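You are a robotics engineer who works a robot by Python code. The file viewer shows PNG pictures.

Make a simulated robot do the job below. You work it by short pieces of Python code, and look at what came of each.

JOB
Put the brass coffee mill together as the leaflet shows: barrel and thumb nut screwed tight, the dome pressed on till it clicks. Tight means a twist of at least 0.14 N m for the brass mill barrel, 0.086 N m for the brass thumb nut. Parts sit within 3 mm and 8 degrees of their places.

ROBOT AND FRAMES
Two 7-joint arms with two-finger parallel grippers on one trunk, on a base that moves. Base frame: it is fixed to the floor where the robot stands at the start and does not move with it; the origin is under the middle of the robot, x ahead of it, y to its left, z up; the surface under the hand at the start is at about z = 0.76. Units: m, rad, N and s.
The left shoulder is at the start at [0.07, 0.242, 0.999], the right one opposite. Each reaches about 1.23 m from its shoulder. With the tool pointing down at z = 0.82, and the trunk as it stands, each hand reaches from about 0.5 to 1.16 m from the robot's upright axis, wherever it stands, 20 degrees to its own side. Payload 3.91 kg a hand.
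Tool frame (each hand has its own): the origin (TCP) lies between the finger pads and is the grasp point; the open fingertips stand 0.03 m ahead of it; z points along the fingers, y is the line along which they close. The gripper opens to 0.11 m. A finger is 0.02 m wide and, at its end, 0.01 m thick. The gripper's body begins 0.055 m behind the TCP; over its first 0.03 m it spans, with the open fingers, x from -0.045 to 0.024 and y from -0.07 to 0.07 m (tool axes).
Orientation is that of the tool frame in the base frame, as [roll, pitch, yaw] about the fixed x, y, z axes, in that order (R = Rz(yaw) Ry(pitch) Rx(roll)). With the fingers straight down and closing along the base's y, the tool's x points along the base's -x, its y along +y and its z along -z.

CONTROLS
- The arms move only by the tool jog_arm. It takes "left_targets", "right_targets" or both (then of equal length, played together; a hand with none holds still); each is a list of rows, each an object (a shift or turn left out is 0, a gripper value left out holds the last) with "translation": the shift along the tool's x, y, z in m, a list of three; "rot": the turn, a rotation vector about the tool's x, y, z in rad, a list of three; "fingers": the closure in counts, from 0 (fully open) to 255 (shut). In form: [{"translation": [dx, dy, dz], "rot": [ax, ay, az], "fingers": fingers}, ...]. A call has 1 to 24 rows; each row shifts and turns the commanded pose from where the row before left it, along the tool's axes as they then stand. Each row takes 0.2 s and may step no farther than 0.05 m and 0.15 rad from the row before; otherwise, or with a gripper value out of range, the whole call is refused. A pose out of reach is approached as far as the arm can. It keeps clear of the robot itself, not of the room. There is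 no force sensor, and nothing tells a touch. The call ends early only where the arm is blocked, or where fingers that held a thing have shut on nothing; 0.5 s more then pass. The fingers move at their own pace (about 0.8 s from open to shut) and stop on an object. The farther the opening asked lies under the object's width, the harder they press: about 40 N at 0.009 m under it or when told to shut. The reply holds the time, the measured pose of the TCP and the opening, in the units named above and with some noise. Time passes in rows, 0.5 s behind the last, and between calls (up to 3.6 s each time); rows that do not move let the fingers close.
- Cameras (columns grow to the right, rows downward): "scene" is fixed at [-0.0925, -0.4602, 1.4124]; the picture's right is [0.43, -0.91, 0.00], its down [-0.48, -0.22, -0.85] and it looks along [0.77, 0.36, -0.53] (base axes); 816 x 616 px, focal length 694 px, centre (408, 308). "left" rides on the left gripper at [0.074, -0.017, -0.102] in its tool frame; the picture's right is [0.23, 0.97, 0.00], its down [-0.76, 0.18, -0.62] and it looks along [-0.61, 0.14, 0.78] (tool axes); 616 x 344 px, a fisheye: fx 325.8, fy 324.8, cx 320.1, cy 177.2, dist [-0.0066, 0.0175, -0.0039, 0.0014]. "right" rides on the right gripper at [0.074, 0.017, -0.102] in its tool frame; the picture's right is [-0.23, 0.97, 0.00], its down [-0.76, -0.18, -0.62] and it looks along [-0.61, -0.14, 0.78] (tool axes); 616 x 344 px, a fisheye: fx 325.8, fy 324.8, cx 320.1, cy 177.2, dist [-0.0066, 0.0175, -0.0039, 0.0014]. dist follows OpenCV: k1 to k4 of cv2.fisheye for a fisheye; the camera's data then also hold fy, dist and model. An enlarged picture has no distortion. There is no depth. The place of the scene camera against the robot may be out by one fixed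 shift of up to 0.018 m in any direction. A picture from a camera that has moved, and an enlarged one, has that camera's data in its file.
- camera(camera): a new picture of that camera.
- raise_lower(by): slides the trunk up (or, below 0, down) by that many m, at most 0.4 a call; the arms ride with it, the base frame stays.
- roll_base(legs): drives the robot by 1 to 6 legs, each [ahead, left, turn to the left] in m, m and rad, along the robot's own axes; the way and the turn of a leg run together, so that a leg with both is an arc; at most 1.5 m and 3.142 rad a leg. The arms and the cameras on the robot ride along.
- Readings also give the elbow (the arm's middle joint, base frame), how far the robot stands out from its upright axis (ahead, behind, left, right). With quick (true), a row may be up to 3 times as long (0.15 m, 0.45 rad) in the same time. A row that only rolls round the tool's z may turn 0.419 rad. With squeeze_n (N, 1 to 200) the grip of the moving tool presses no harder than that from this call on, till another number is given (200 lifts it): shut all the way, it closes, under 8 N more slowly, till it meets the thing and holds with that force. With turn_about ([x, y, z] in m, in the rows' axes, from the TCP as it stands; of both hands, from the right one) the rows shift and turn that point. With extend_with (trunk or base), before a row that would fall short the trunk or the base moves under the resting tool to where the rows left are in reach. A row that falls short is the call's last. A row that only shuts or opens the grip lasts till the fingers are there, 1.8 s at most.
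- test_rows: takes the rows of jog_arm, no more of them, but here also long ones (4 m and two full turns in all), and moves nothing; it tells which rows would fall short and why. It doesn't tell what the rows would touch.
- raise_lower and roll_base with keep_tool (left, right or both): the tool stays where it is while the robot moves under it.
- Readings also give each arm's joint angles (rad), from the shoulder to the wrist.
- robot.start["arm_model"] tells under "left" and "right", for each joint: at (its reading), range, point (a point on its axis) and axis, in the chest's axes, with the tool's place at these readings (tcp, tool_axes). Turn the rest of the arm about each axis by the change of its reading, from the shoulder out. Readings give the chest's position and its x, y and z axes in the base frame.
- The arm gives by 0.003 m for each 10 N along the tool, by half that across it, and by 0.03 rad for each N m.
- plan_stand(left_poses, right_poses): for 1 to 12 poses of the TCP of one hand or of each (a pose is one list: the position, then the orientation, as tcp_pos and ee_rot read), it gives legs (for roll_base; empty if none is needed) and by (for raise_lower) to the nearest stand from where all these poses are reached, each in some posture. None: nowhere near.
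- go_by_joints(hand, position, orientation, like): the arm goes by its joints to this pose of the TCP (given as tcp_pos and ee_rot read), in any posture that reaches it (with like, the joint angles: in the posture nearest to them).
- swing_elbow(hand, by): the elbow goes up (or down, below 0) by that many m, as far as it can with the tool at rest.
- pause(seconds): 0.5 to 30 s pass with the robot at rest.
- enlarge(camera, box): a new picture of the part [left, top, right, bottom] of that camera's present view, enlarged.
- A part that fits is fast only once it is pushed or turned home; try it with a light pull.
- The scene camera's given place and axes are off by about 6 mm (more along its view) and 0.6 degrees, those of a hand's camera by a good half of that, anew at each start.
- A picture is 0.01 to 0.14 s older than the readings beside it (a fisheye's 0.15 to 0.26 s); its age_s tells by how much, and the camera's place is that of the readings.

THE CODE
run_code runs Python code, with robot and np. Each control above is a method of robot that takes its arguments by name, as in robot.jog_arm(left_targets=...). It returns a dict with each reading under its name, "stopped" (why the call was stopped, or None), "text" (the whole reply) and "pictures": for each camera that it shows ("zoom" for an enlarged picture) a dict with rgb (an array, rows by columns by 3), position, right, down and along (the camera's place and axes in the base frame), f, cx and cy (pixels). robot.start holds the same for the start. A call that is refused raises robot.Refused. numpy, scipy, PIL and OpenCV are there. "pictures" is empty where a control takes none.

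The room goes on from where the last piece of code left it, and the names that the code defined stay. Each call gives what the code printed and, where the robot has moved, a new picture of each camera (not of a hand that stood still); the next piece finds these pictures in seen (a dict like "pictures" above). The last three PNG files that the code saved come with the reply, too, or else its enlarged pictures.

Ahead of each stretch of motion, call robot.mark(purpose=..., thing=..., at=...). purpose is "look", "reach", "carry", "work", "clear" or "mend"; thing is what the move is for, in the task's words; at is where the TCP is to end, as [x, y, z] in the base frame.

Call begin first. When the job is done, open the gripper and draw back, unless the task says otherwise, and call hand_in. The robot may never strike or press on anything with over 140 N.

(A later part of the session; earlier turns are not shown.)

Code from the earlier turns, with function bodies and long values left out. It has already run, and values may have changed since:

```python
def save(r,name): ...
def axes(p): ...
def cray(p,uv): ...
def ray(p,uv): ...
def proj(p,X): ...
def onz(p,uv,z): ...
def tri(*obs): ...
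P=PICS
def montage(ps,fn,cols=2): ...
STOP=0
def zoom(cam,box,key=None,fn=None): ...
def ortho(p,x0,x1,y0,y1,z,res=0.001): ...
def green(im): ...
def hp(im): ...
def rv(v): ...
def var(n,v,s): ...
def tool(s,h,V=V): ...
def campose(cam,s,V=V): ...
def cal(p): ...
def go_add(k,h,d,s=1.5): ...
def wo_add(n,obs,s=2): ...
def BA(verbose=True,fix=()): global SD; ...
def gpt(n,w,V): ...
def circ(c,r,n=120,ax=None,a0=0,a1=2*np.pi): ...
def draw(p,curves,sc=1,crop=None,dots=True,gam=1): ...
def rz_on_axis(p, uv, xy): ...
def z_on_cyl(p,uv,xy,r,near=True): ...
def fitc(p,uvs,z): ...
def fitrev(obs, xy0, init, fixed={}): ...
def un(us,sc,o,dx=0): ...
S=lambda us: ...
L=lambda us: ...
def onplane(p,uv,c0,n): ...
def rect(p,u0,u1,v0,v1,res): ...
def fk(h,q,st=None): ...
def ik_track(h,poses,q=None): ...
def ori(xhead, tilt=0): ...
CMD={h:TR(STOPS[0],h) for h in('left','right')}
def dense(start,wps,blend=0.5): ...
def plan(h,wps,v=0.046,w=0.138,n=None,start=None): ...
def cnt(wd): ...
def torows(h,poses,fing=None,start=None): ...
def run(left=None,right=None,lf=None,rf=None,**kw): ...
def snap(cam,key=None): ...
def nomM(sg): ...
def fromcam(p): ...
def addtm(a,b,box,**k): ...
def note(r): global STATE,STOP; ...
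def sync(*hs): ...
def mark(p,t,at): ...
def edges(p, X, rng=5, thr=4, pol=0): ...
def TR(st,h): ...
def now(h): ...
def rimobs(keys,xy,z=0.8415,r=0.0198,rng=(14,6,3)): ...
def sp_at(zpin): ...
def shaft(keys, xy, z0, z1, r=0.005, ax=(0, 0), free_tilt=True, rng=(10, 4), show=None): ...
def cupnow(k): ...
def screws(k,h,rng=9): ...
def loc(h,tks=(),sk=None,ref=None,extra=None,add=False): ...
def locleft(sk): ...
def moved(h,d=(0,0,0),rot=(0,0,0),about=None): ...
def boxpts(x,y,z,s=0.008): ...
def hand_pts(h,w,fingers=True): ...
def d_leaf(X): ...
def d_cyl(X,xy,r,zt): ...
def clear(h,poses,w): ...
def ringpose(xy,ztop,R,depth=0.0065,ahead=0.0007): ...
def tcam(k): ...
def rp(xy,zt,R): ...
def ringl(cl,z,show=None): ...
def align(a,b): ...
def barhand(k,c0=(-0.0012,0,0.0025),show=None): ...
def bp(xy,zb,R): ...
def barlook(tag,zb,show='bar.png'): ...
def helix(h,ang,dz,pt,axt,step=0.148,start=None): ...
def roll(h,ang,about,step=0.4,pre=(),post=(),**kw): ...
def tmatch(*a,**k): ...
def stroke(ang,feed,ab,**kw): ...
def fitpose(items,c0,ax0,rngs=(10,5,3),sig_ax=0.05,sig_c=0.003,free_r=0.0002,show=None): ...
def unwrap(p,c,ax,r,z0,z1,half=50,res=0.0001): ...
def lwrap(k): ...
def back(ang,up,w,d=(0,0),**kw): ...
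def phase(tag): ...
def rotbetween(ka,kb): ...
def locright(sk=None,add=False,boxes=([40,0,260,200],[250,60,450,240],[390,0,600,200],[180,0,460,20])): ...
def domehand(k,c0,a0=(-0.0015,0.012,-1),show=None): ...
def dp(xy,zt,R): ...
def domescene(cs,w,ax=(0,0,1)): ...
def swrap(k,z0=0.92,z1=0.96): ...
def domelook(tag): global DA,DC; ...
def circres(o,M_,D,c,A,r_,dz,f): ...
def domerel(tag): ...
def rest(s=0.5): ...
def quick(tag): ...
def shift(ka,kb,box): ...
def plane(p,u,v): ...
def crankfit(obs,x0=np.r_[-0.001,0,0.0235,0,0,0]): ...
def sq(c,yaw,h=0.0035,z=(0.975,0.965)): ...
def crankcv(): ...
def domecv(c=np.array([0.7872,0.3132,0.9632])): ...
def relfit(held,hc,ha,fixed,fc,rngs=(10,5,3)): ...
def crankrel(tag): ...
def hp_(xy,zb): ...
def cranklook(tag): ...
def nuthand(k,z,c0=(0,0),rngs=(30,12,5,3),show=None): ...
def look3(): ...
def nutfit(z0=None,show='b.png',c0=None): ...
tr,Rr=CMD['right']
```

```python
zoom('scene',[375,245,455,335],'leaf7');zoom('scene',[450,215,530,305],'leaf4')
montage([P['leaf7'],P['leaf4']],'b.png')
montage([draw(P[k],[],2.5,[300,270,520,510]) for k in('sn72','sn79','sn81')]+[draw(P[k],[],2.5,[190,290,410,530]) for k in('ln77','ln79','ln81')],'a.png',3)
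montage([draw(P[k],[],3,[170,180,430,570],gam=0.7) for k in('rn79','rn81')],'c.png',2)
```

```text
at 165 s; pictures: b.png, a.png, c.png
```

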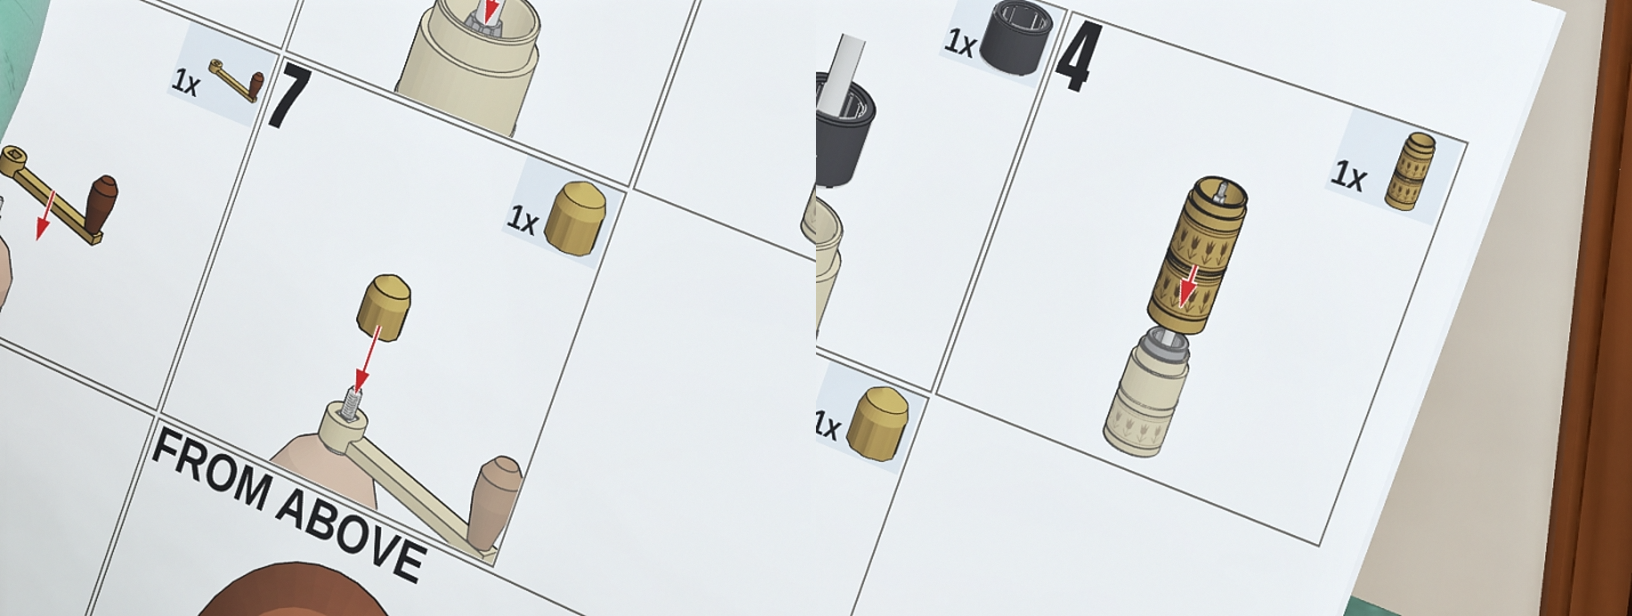

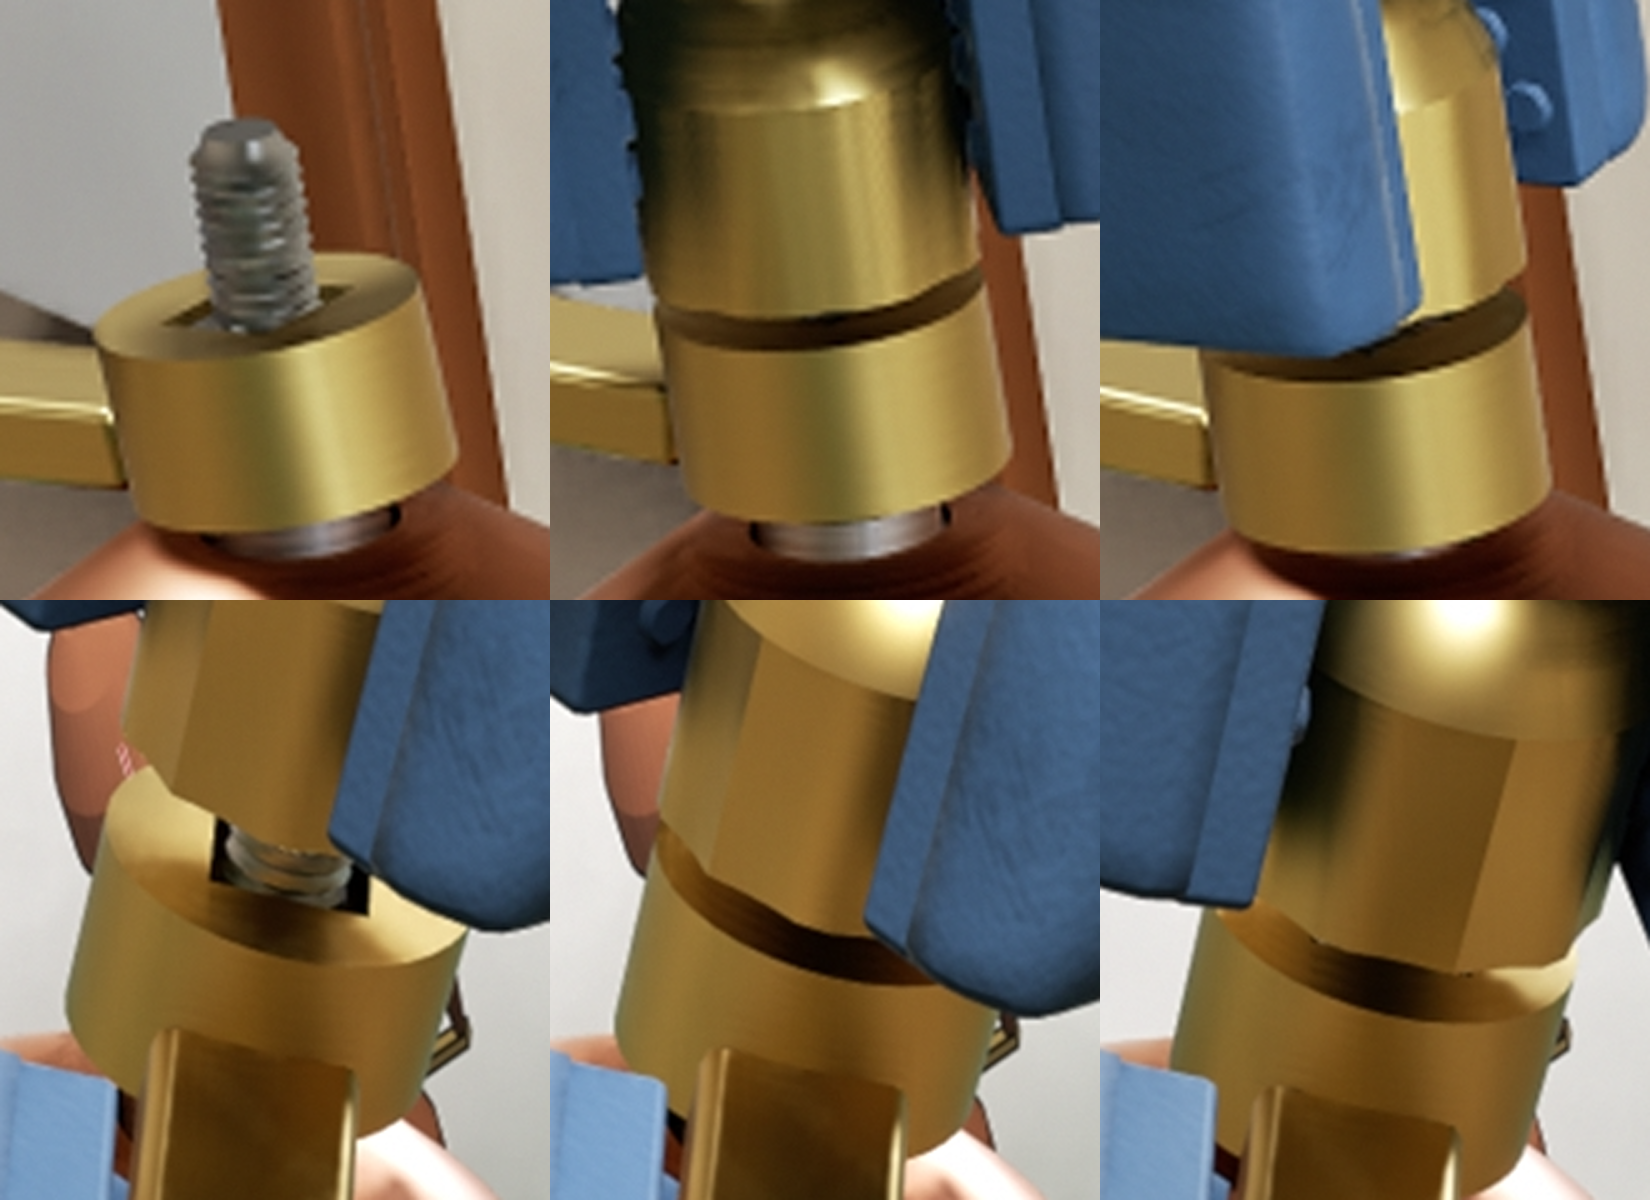

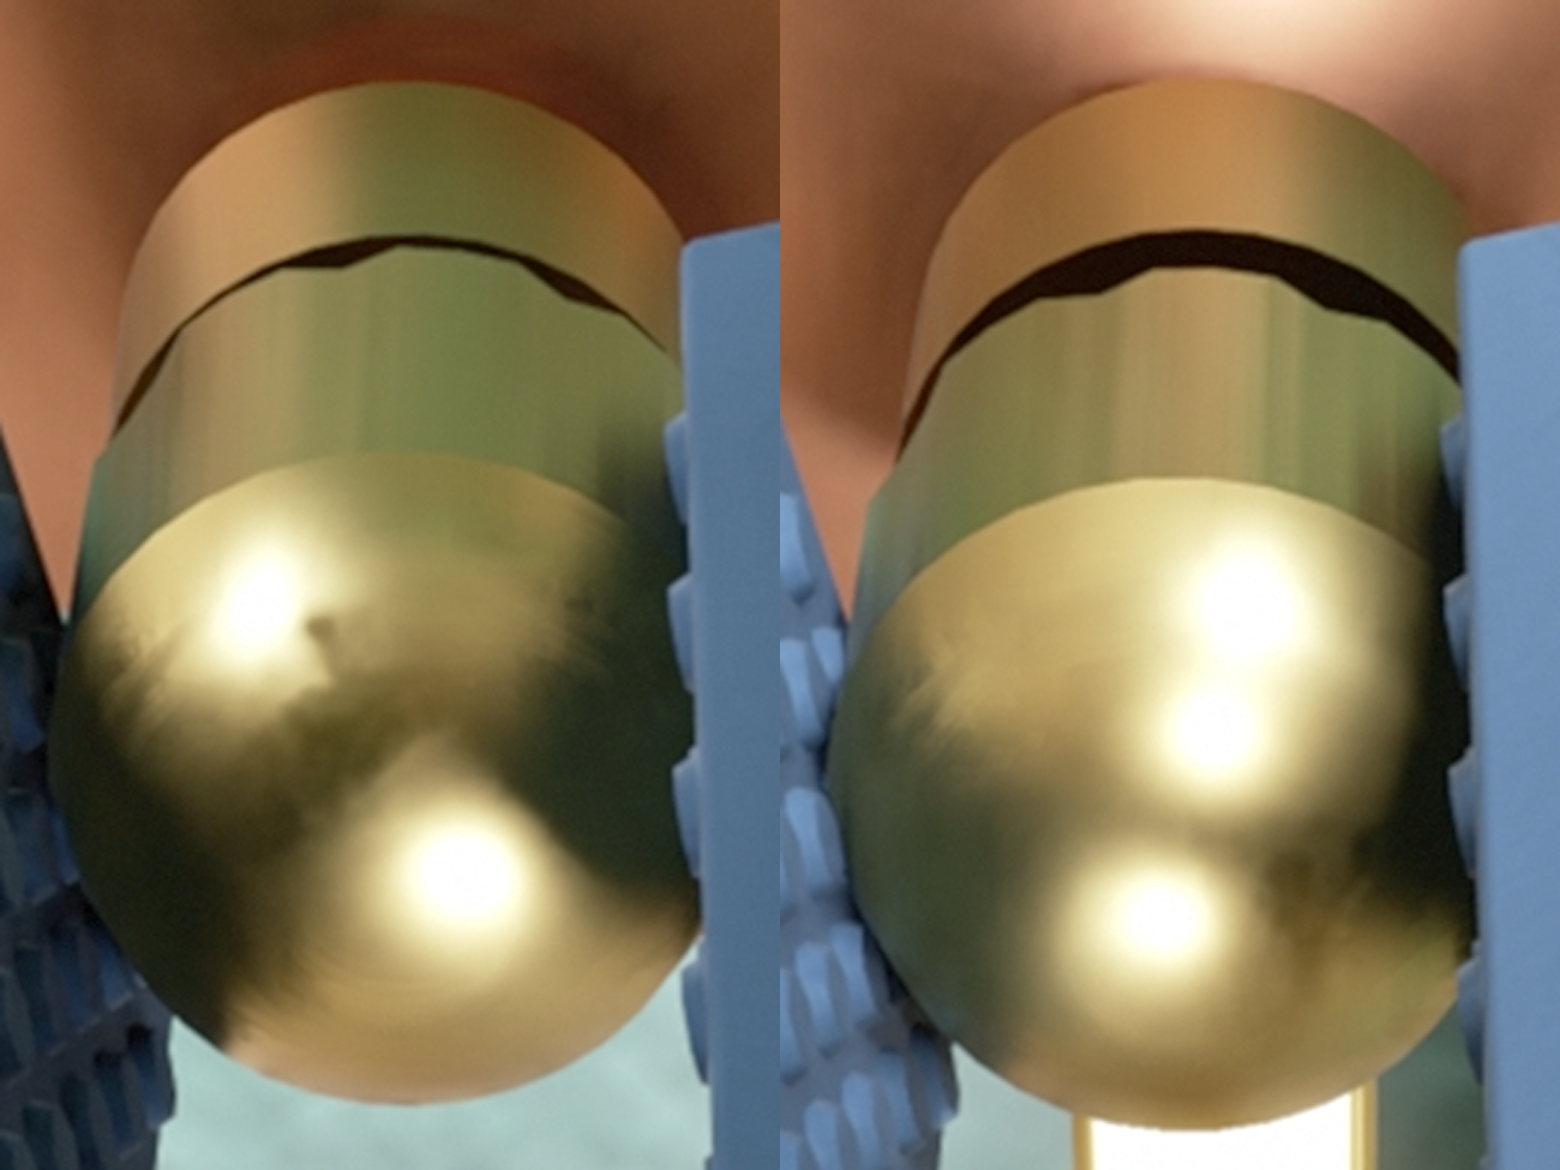

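```python
mark('work','brass thumb nut',CMD['right'][0]-[0,0,0.001])
back(5.3,0.0,0.029)
rest();look3()
```

```text
stop 82 t 169.2 stopped: None chest [0.0113, 0.0061, 0.9985] [0.0101, 0.0057, 0.9999]
  left [0.7876 0.4084 0.9957] err mm [-1.1 -0.8  0.8] rot mrad [-4.  1.  3.] w 0.0174 q [ 0.95  1.06 -0.64  1.57  2.63 -1.31  1.96] elbow [0.32 0.71 0.86]
  right [0.7859 0.3126 1.0088] err mm [-1.7  0.1  0. ] rot mrad [0. 3. 9.] w 0.0285 q [ 1.84 -0.1  -1.54  1.14 -1.33  1.68 -2.69] elbow [ 0.58 -0.15  1.14]
["right joints allow a turn about the tool's z of: [5.934, -0.175]"]
stop 83 t 169.7 stopped: None chest [0.0114, 0.0061, 0.9985] [0.0102, 0.0057, 0.9999]
  left [0.7877 0.4084 0.9957] err mm [-1.  -0.8  0.8] rot mrad [-5.  1.  2.] w 0.0174 q [ 0.95  1.06 -0.64  1.57  2.63 -1.31  1.96] elbow [0.32 0.71 0.86]
  right [0.7861 0.3125 1.0089] err mm [-1.5 -0.   0.1] rot mrad [-0.  3.  7.] w 0.0285 q [ 1.84 -0.1  -1.54  1.14 -1.33  1.68 -2.69] elbow [ 0.58 -0.15  1.14]
at 170 s; pictures: scene, right, a.png
```

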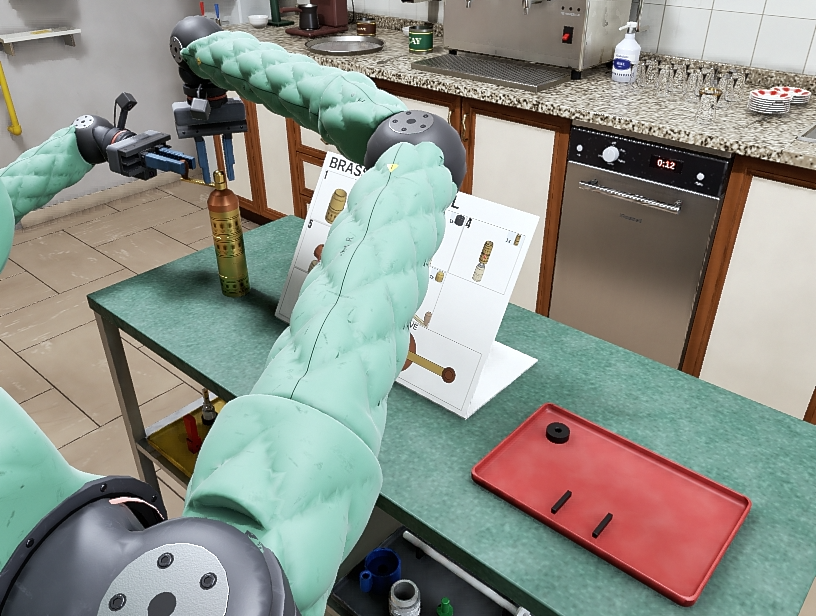

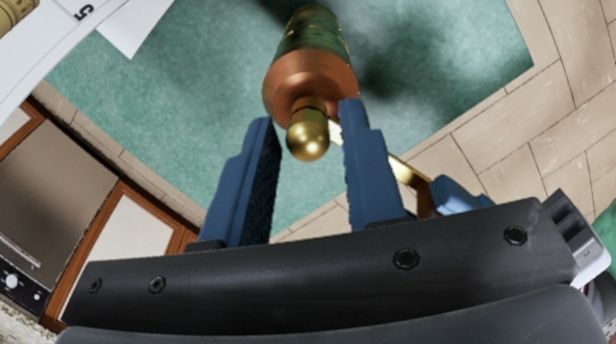

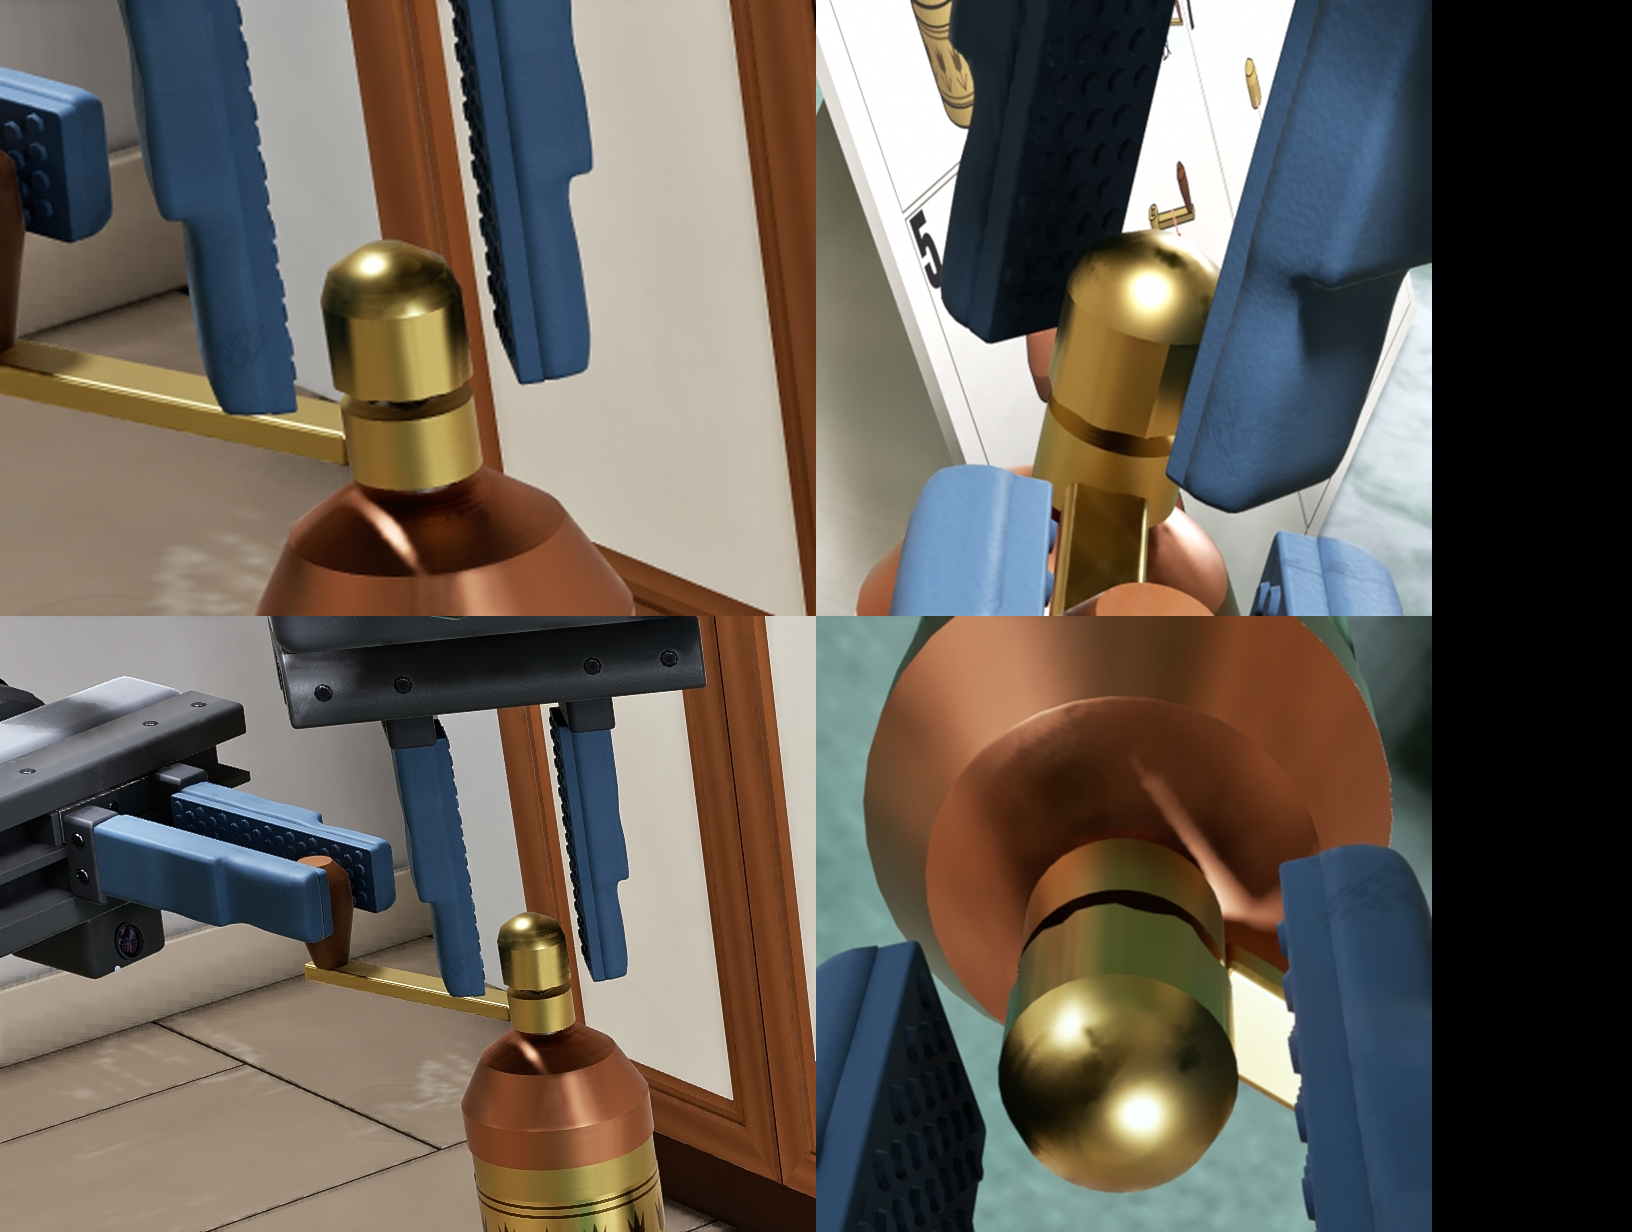

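```python
mark('work','brass thumb nut',CMD['right'][0]-[0,0,0.0008])
stroke(5.3,0.0008,[0,0,0])
zoom('left',[270,30,370,130],'ln%d'%STOP)
back(5.3,0.0002,0.029)
rest();look3()
montage([draw(P[k],[],2,[300,220,520,510]) for k in('sn79','sn83','sn%d'%STOP)],'b.png',3)
```

```text
stop 84 t 174.5 stopped: None chest [0.0096, 0.0052, 0.9977] [0.0099, 0.0059, 0.9999]
  left [0.7877 0.4087 0.9957] err mm [-1.  -0.5  0.8] rot mrad [-4.  1.  1.] w 0.0174 q [ 0.95  1.06 -0.64  1.57  2.63 -1.31  1.96] elbow [0.32 0.7  0.86]
  right [0.7853 0.3131 1.0069] err mm [-2.3  0.6 -1.1] rot mrad [1. 0. 9.] w 0.0175 q [ 2.19 -0.19 -2.1   1.14 -0.73  1.34  2.41] elbow [ 0.51 -0.11  1.29]
["right joints allow a turn about the tool's z of: [0.698, -5.585]"]
stop 85 t 178.6 stopped: None chest [0.0104, 0.0052, 0.999] [0.01, 0.0056, 0.9999]
  left [0.7874 0.4083 0.9958] err mm [-1.3 -0.9  0.9] rot mrad [-5.  1.  0.] w 0.0174 q [ 0.95  1.06 -0.64  1.57  2.63 -1.31  1.96] elbow [0.32 0.71 0.86]
  right [0.7853 0.313  1.01  ] err mm [-2.3  0.5  1.8] rot mrad [-1.  2.  5.] w 0.0284 q [ 1.85 -0.1  -1.55  1.14 -1.32  1.67 -2.69] elbow [ 0.59 -0.16  1.15]
["right joints allow a turn about the tool's z of: [5.934, -0.175]"]
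stop 86 t 179.1 stopped: None chest [0.0106, 0.0052, 0.9989] [0.0102, 0.0056, 0.9999]
  left [0.7877 0.4083 0.9956] err mm [-1.  -0.9  0.7] rot mrad [-4.  1.  2.] w 0.0174 q [ 0.95  1.06 -0.64  1.57  2.63 -1.31  1.96] elbow [0.32 0.71 0.86]
  right [0.7855 0.3132 1.0096] err mm [-2.1  0.7  1.5] rot mrad [-1.  3.  3.] w 0.0284 q [ 1.85 -0.1  -1.55  1.14 -1.32  1.67 -2.69] elbow [ 0.59 -0.16  1.15]
at 179 s; pictures: scene, a.png, b.png
```

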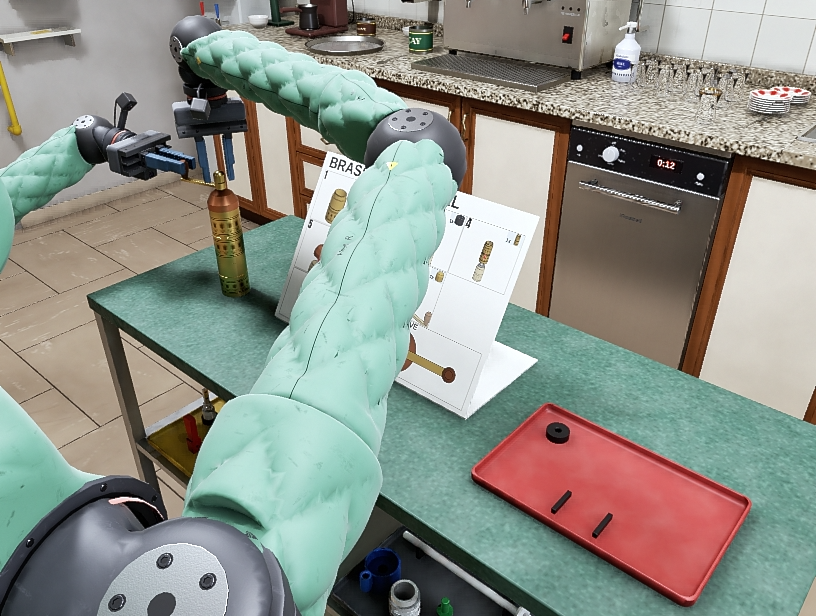

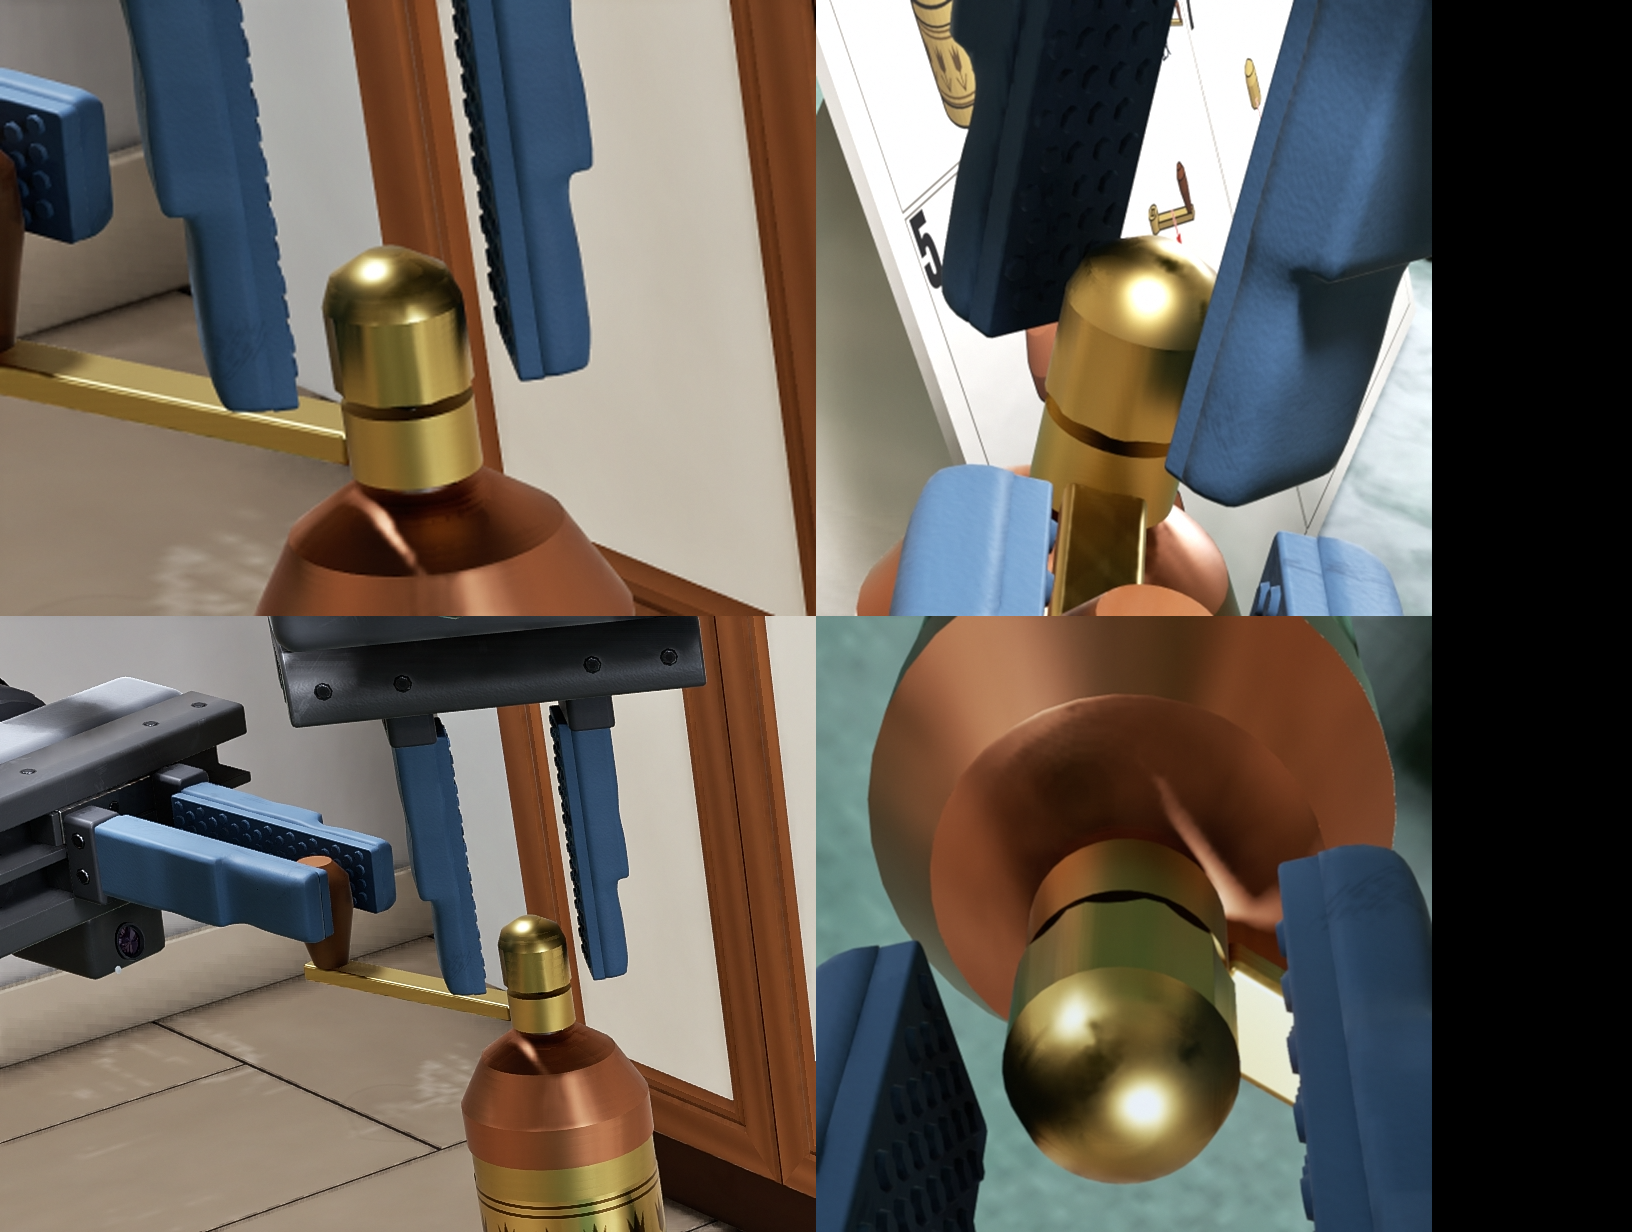

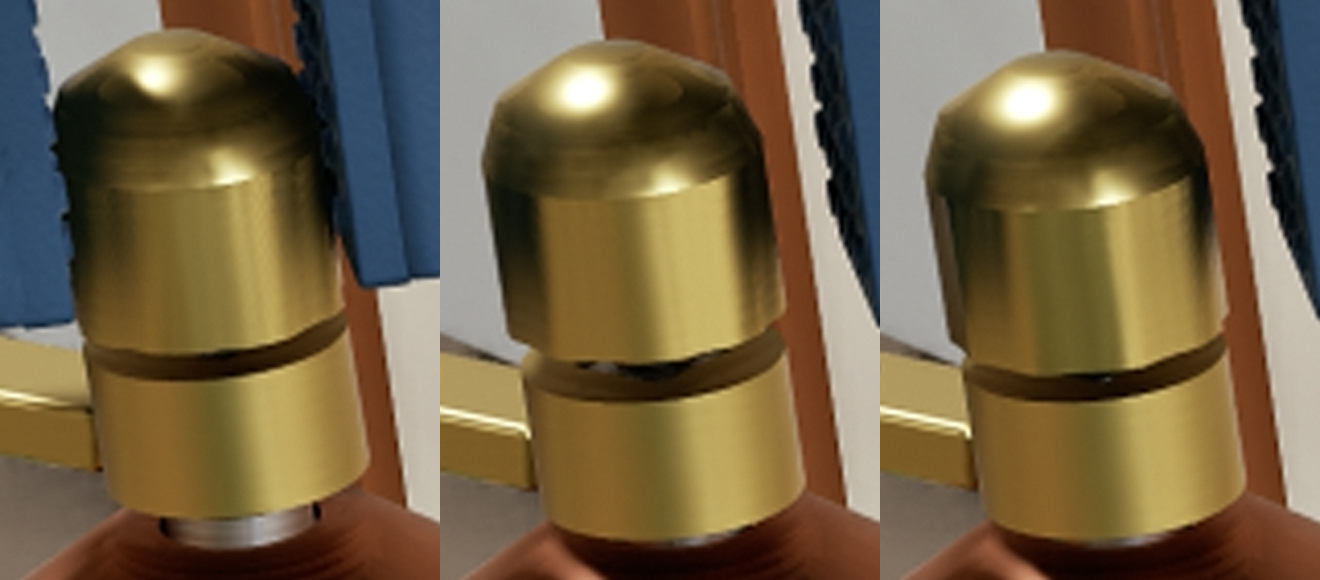

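```python
mark('work','brass thumb nut',CMD['right'][0]-[0,0,0.0008])
stroke(5.3,0.0008,[0,0,0])
rest();look3()
```

```text
stop 87 t 183.3 stopped: None chest [0.009, 0.0067, 0.9976] [0.0098, 0.0059, 0.9999]
  left [0.7877 0.4085 0.9957] err mm [-1.  -0.7  0.8] rot mrad [-6.  1.  3.] w 0.0174 q [ 0.95  1.06 -0.64  1.57  2.63 -1.31  1.96] elbow [0.32 0.7  0.86]
  right [0.7847 0.3129 1.008 ] err mm [-2.9  0.4  0.6] rot mrad [ 6. -0.  2.] w 0.0181 q [ 2.18 -0.18 -2.09  1.14 -0.74  1.34  2.42] elbow [ 0.51 -0.11  1.29]
["right joints allow a turn about the tool's z of: [0.698, -5.585]"]
stop 88 t 183.8 stopped: None chest [0.0092, 0.0067, 0.9976] [0.0099, 0.0059, 0.9999]
  left [0.7877 0.4085 0.9956] err mm [-1.  -0.7  0.7] rot mrad [-5.  1.  3.] w 0.0174 q [ 0.95  1.06 -0.64  1.57  2.63 -1.31  1.96] elbow [0.32 0.7  0.86]
  right [0.7846 0.3128 1.008 ] err mm [-3.   0.3  0.6] rot mrad [ 5. -2.  4.] w 0.0181 q [ 2.18 -0.18 -2.09  1.14 -0.74  1.34  2.42] elbow [ 0.51 -0.11  1.29]
at 184 s; pictures: scene, right, a.png
```

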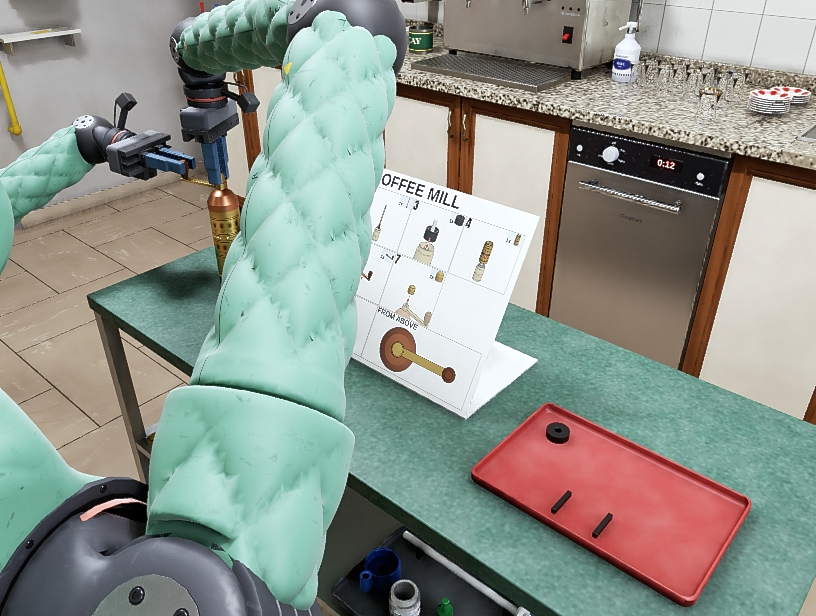

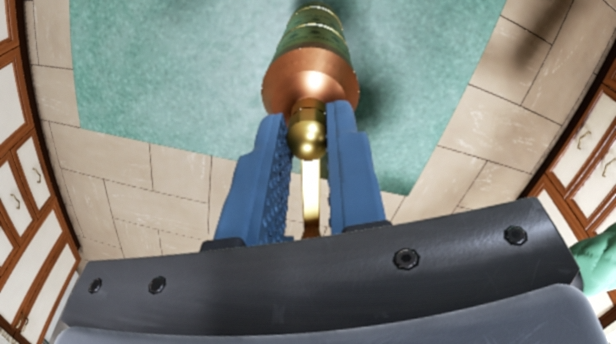

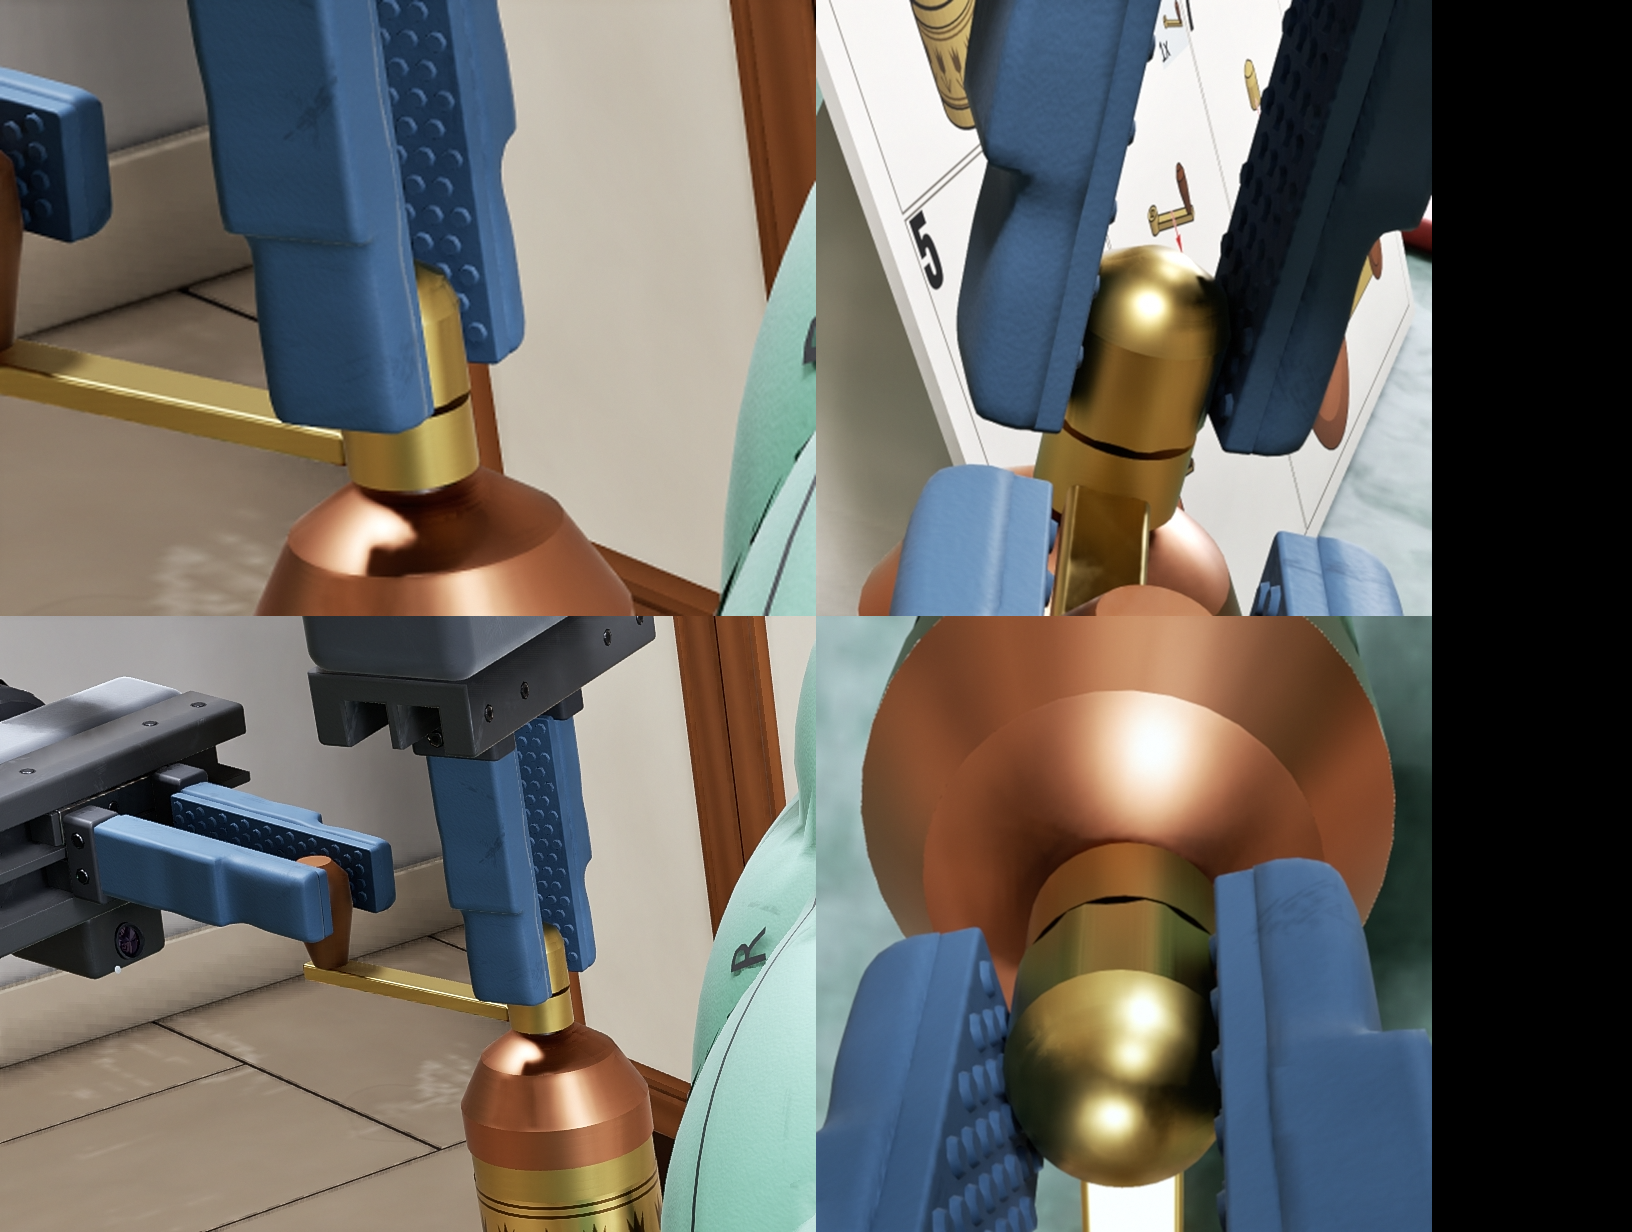

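```python
def lref():
    s=str(STOP);zoom('left',[10,0,200,150],'lb'+s);zoom('left',[190,20,300,170],'ll'+s);zoom('scene',[100,125,200,200],'sl'+s)
lref()
Rr=CMD['right'][1];d=(np.array([0.0007,0,0])@Rr)[:2]
mark('work','brass thumb nut',CMD['right'][0]+[0.0007,0,-0.0005])
back(5.3,0.0,0.029,d)
rest();look3();lref()
print(rotbetween('lb88','lb%d'%STOP),shift('ll88','ll%d'%STOP,[50,50,300,550]))
montage([draw(P[k],[],2,[300,220,520,510]) for k in('sn83','sn86','sn%d'%STOP)],'b.png',3)
```

```text
stop 89 t 187.9 stopped: None chest [0.0094, 0.0065, 0.998] [0.0101, 0.0057, 0.9999]
  left [0.7876 0.4083 0.9956] err mm [-1.1 -0.9  0.7] rot mrad [-5.  1.  2.] w 0.0174 q [ 0.95  1.06 -0.64  1.57  2.63 -1.31  1.96] elbow [0.32 0.7  0.86]
  right [0.7864 0.3122 1.0086] err mm [-2.  -0.3  1.2] rot mrad [1. 4. 5.] w 0.0293 q [ 1.84 -0.1  -1.53  1.13 -1.34  1.68 -2.69] elbow [ 0.59 -0.15  1.14]
["right joints allow a turn about the tool's z of: [5.934, -0.175]"]
stop 90 t 188.4 stopped: None chest [0.0094, 0.0065, 0.998] [0.0101, 0.0057, 0.9999]
  left [0.7876 0.4084 0.9956] err mm [-1.1 -0.8  0.7] rot mrad [-4.  1.  1.] w 0.0174 q [ 0.95  1.06 -0.64  1.57  2.63 -1.31  1.96] elbow [0.32 0.7  0.86]
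  right [0.7868 0.3124 1.0094] err mm [-1.6 -0.1  2. ] rot mrad [-2.  4.  2.] w 0.0293 q [ 1.84 -0.1  -1.54  1.13 -1.34  1.68 -2.69] elbow [ 0.59 -0.15  1.14]
(np.float64(0.04012149819604405), array([-0.0075,  0.0738])) [ 0.1048 -0.6001]
at 188 s; pictures: scene, right, a.png, b.png
```

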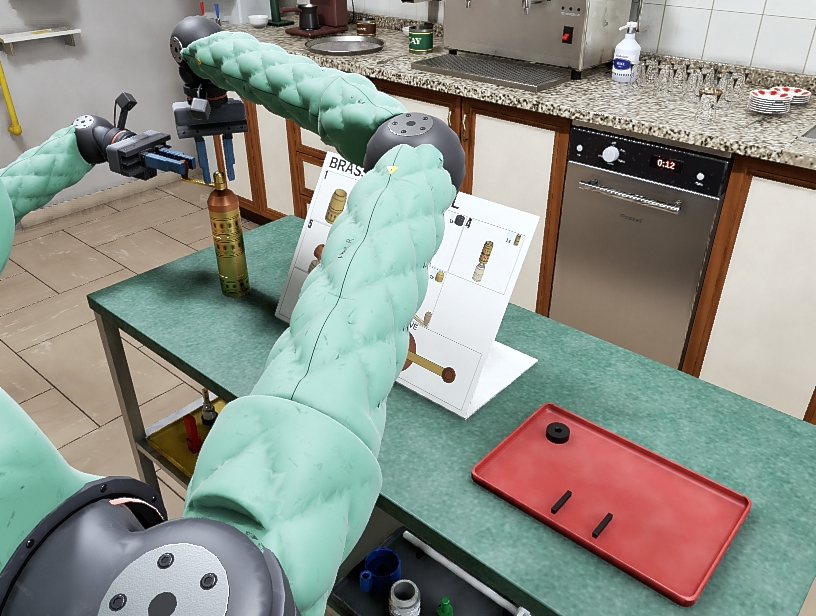

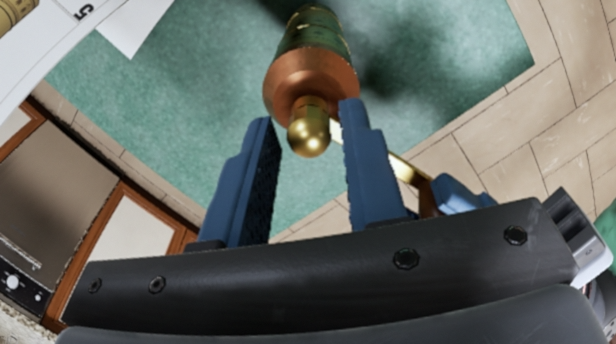

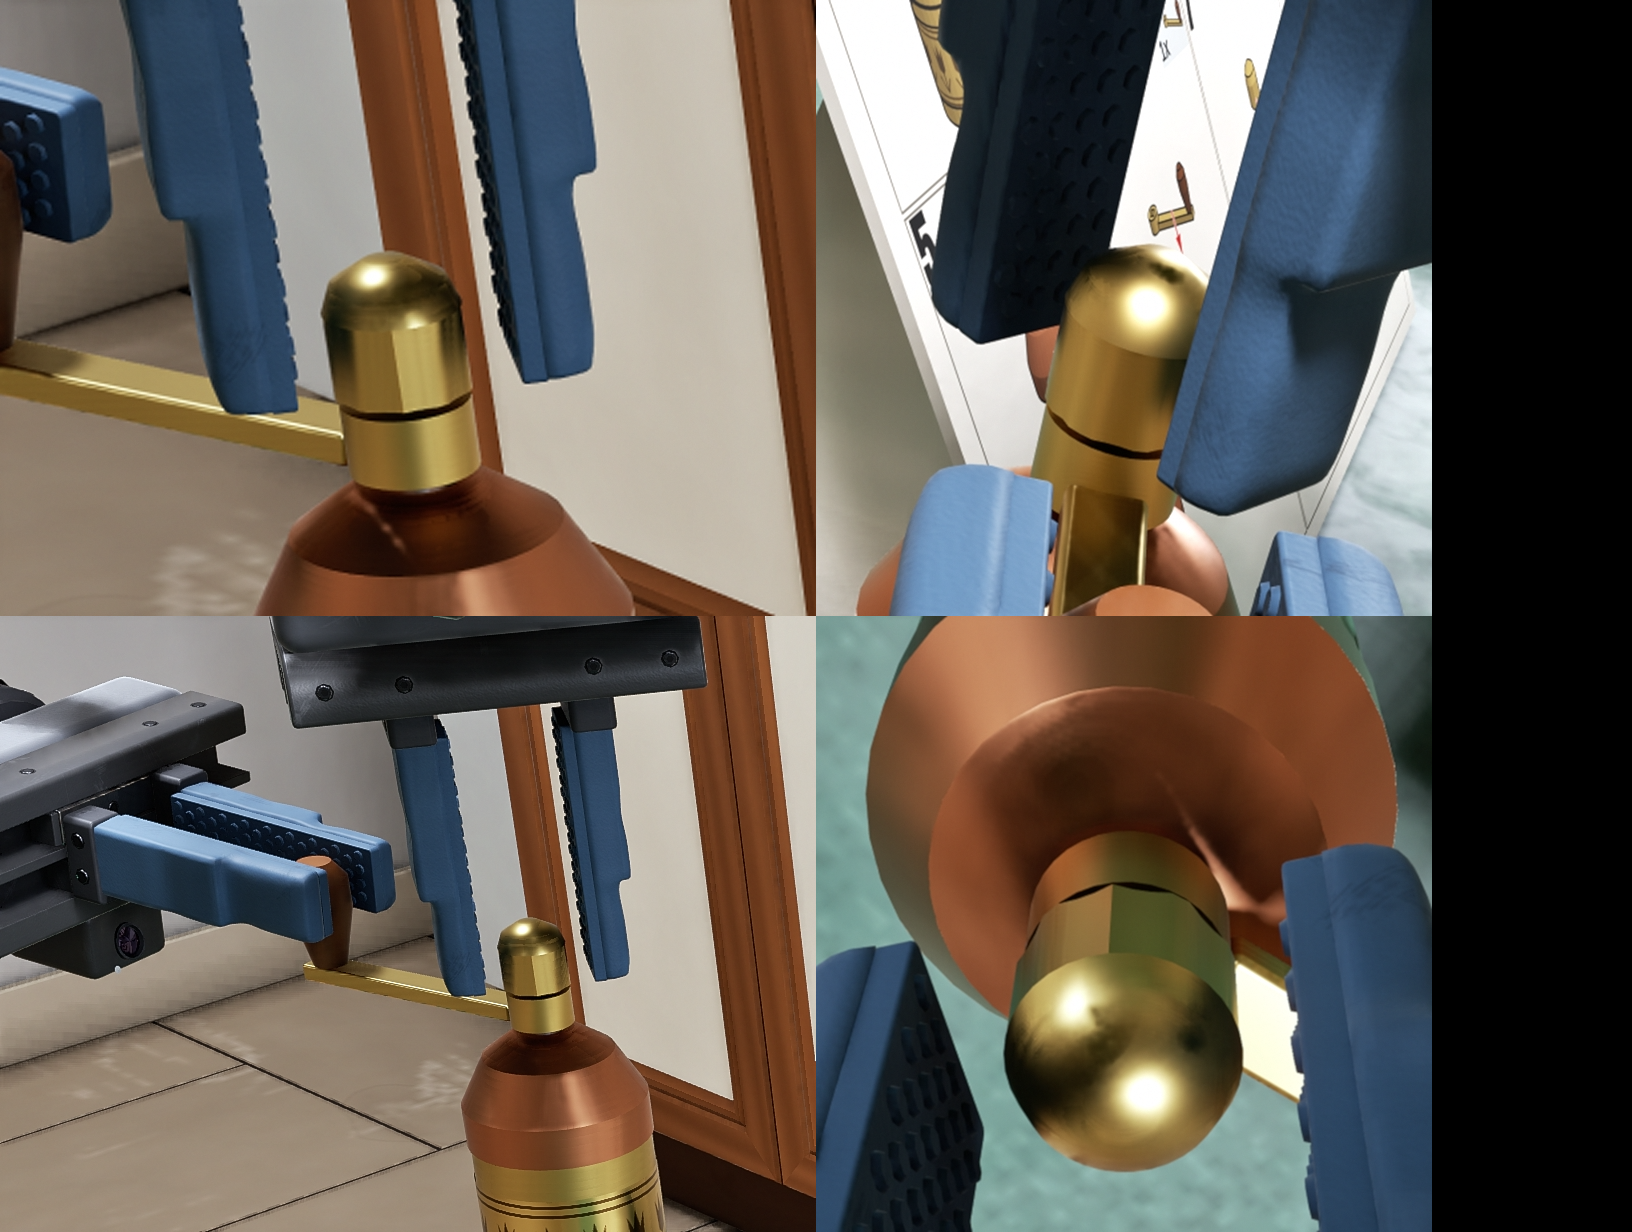

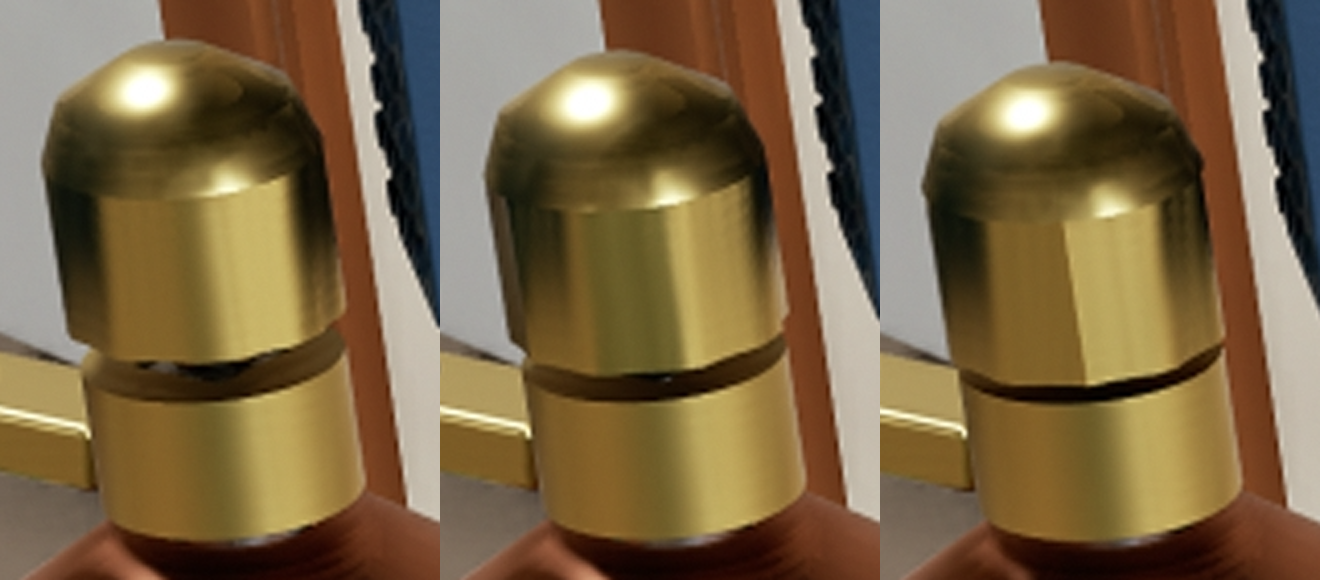

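```python
mark('work','brass thumb nut',CMD['right'][0]-[0,0,0.0008])
stroke(3.8,0.0008,[0,0,0])
rest();look3();lref()
print(rotbetween('lb90','lb%d'%STOP),shift('ll90','ll%d'%STOP,[50,50,300,550]))
```

```text
stop 91 t 191.9 stopped: None chest [0.0092, 0.0053, 0.9987] [0.0097, 0.0057, 0.9999]
  left [0.7882 0.4075 0.996 ] err mm [-0.5 -1.7  1.1] rot mrad [-5.  2.  2.] w 0.0174 q [ 0.95  1.06 -0.64  1.57  2.63 -1.31  1.96] elbow [0.32 0.7  0.86]
  right [0.7867 0.3125 1.0092] err mm [-1.7  0.   2.6] rot mrad [ 1.  5. -1.] w 0.0181 q [ 2.05 -0.13 -1.88  1.13 -0.98  1.46  1.02] elbow [ 0.55 -0.14  1.23]
["right joints allow a turn about the tool's z of: [2.094, -4.014]"]
stop 92 t 192.4 stopped: None chest [0.0092, 0.0053, 0.9988] [0.0097, 0.0057, 0.9999]
  left [0.788  0.4077 0.9962] err mm [-0.7 -1.5  1.3] rot mrad [-4.  1.  2.] w 0.0174 q [ 0.95  1.06 -0.64  1.57  2.63 -1.31  1.96] elbow [0.32 0.7  0.86]
  right [0.7868 0.3125 1.0091] err mm [-1.5  0.   2.5] rot mrad [-1.  2.  2.] w 0.0181 q [ 2.05 -0.13 -1.88  1.13 -0.99  1.46  1.02] elbow [ 0.55 -0.14  1.24]
(np.float64(-0.9023584004246299), array([-0.9279, -0.866 ])) [-1.1537 -0.5649]
at 192 s; pictures: scene, right, a.png
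```

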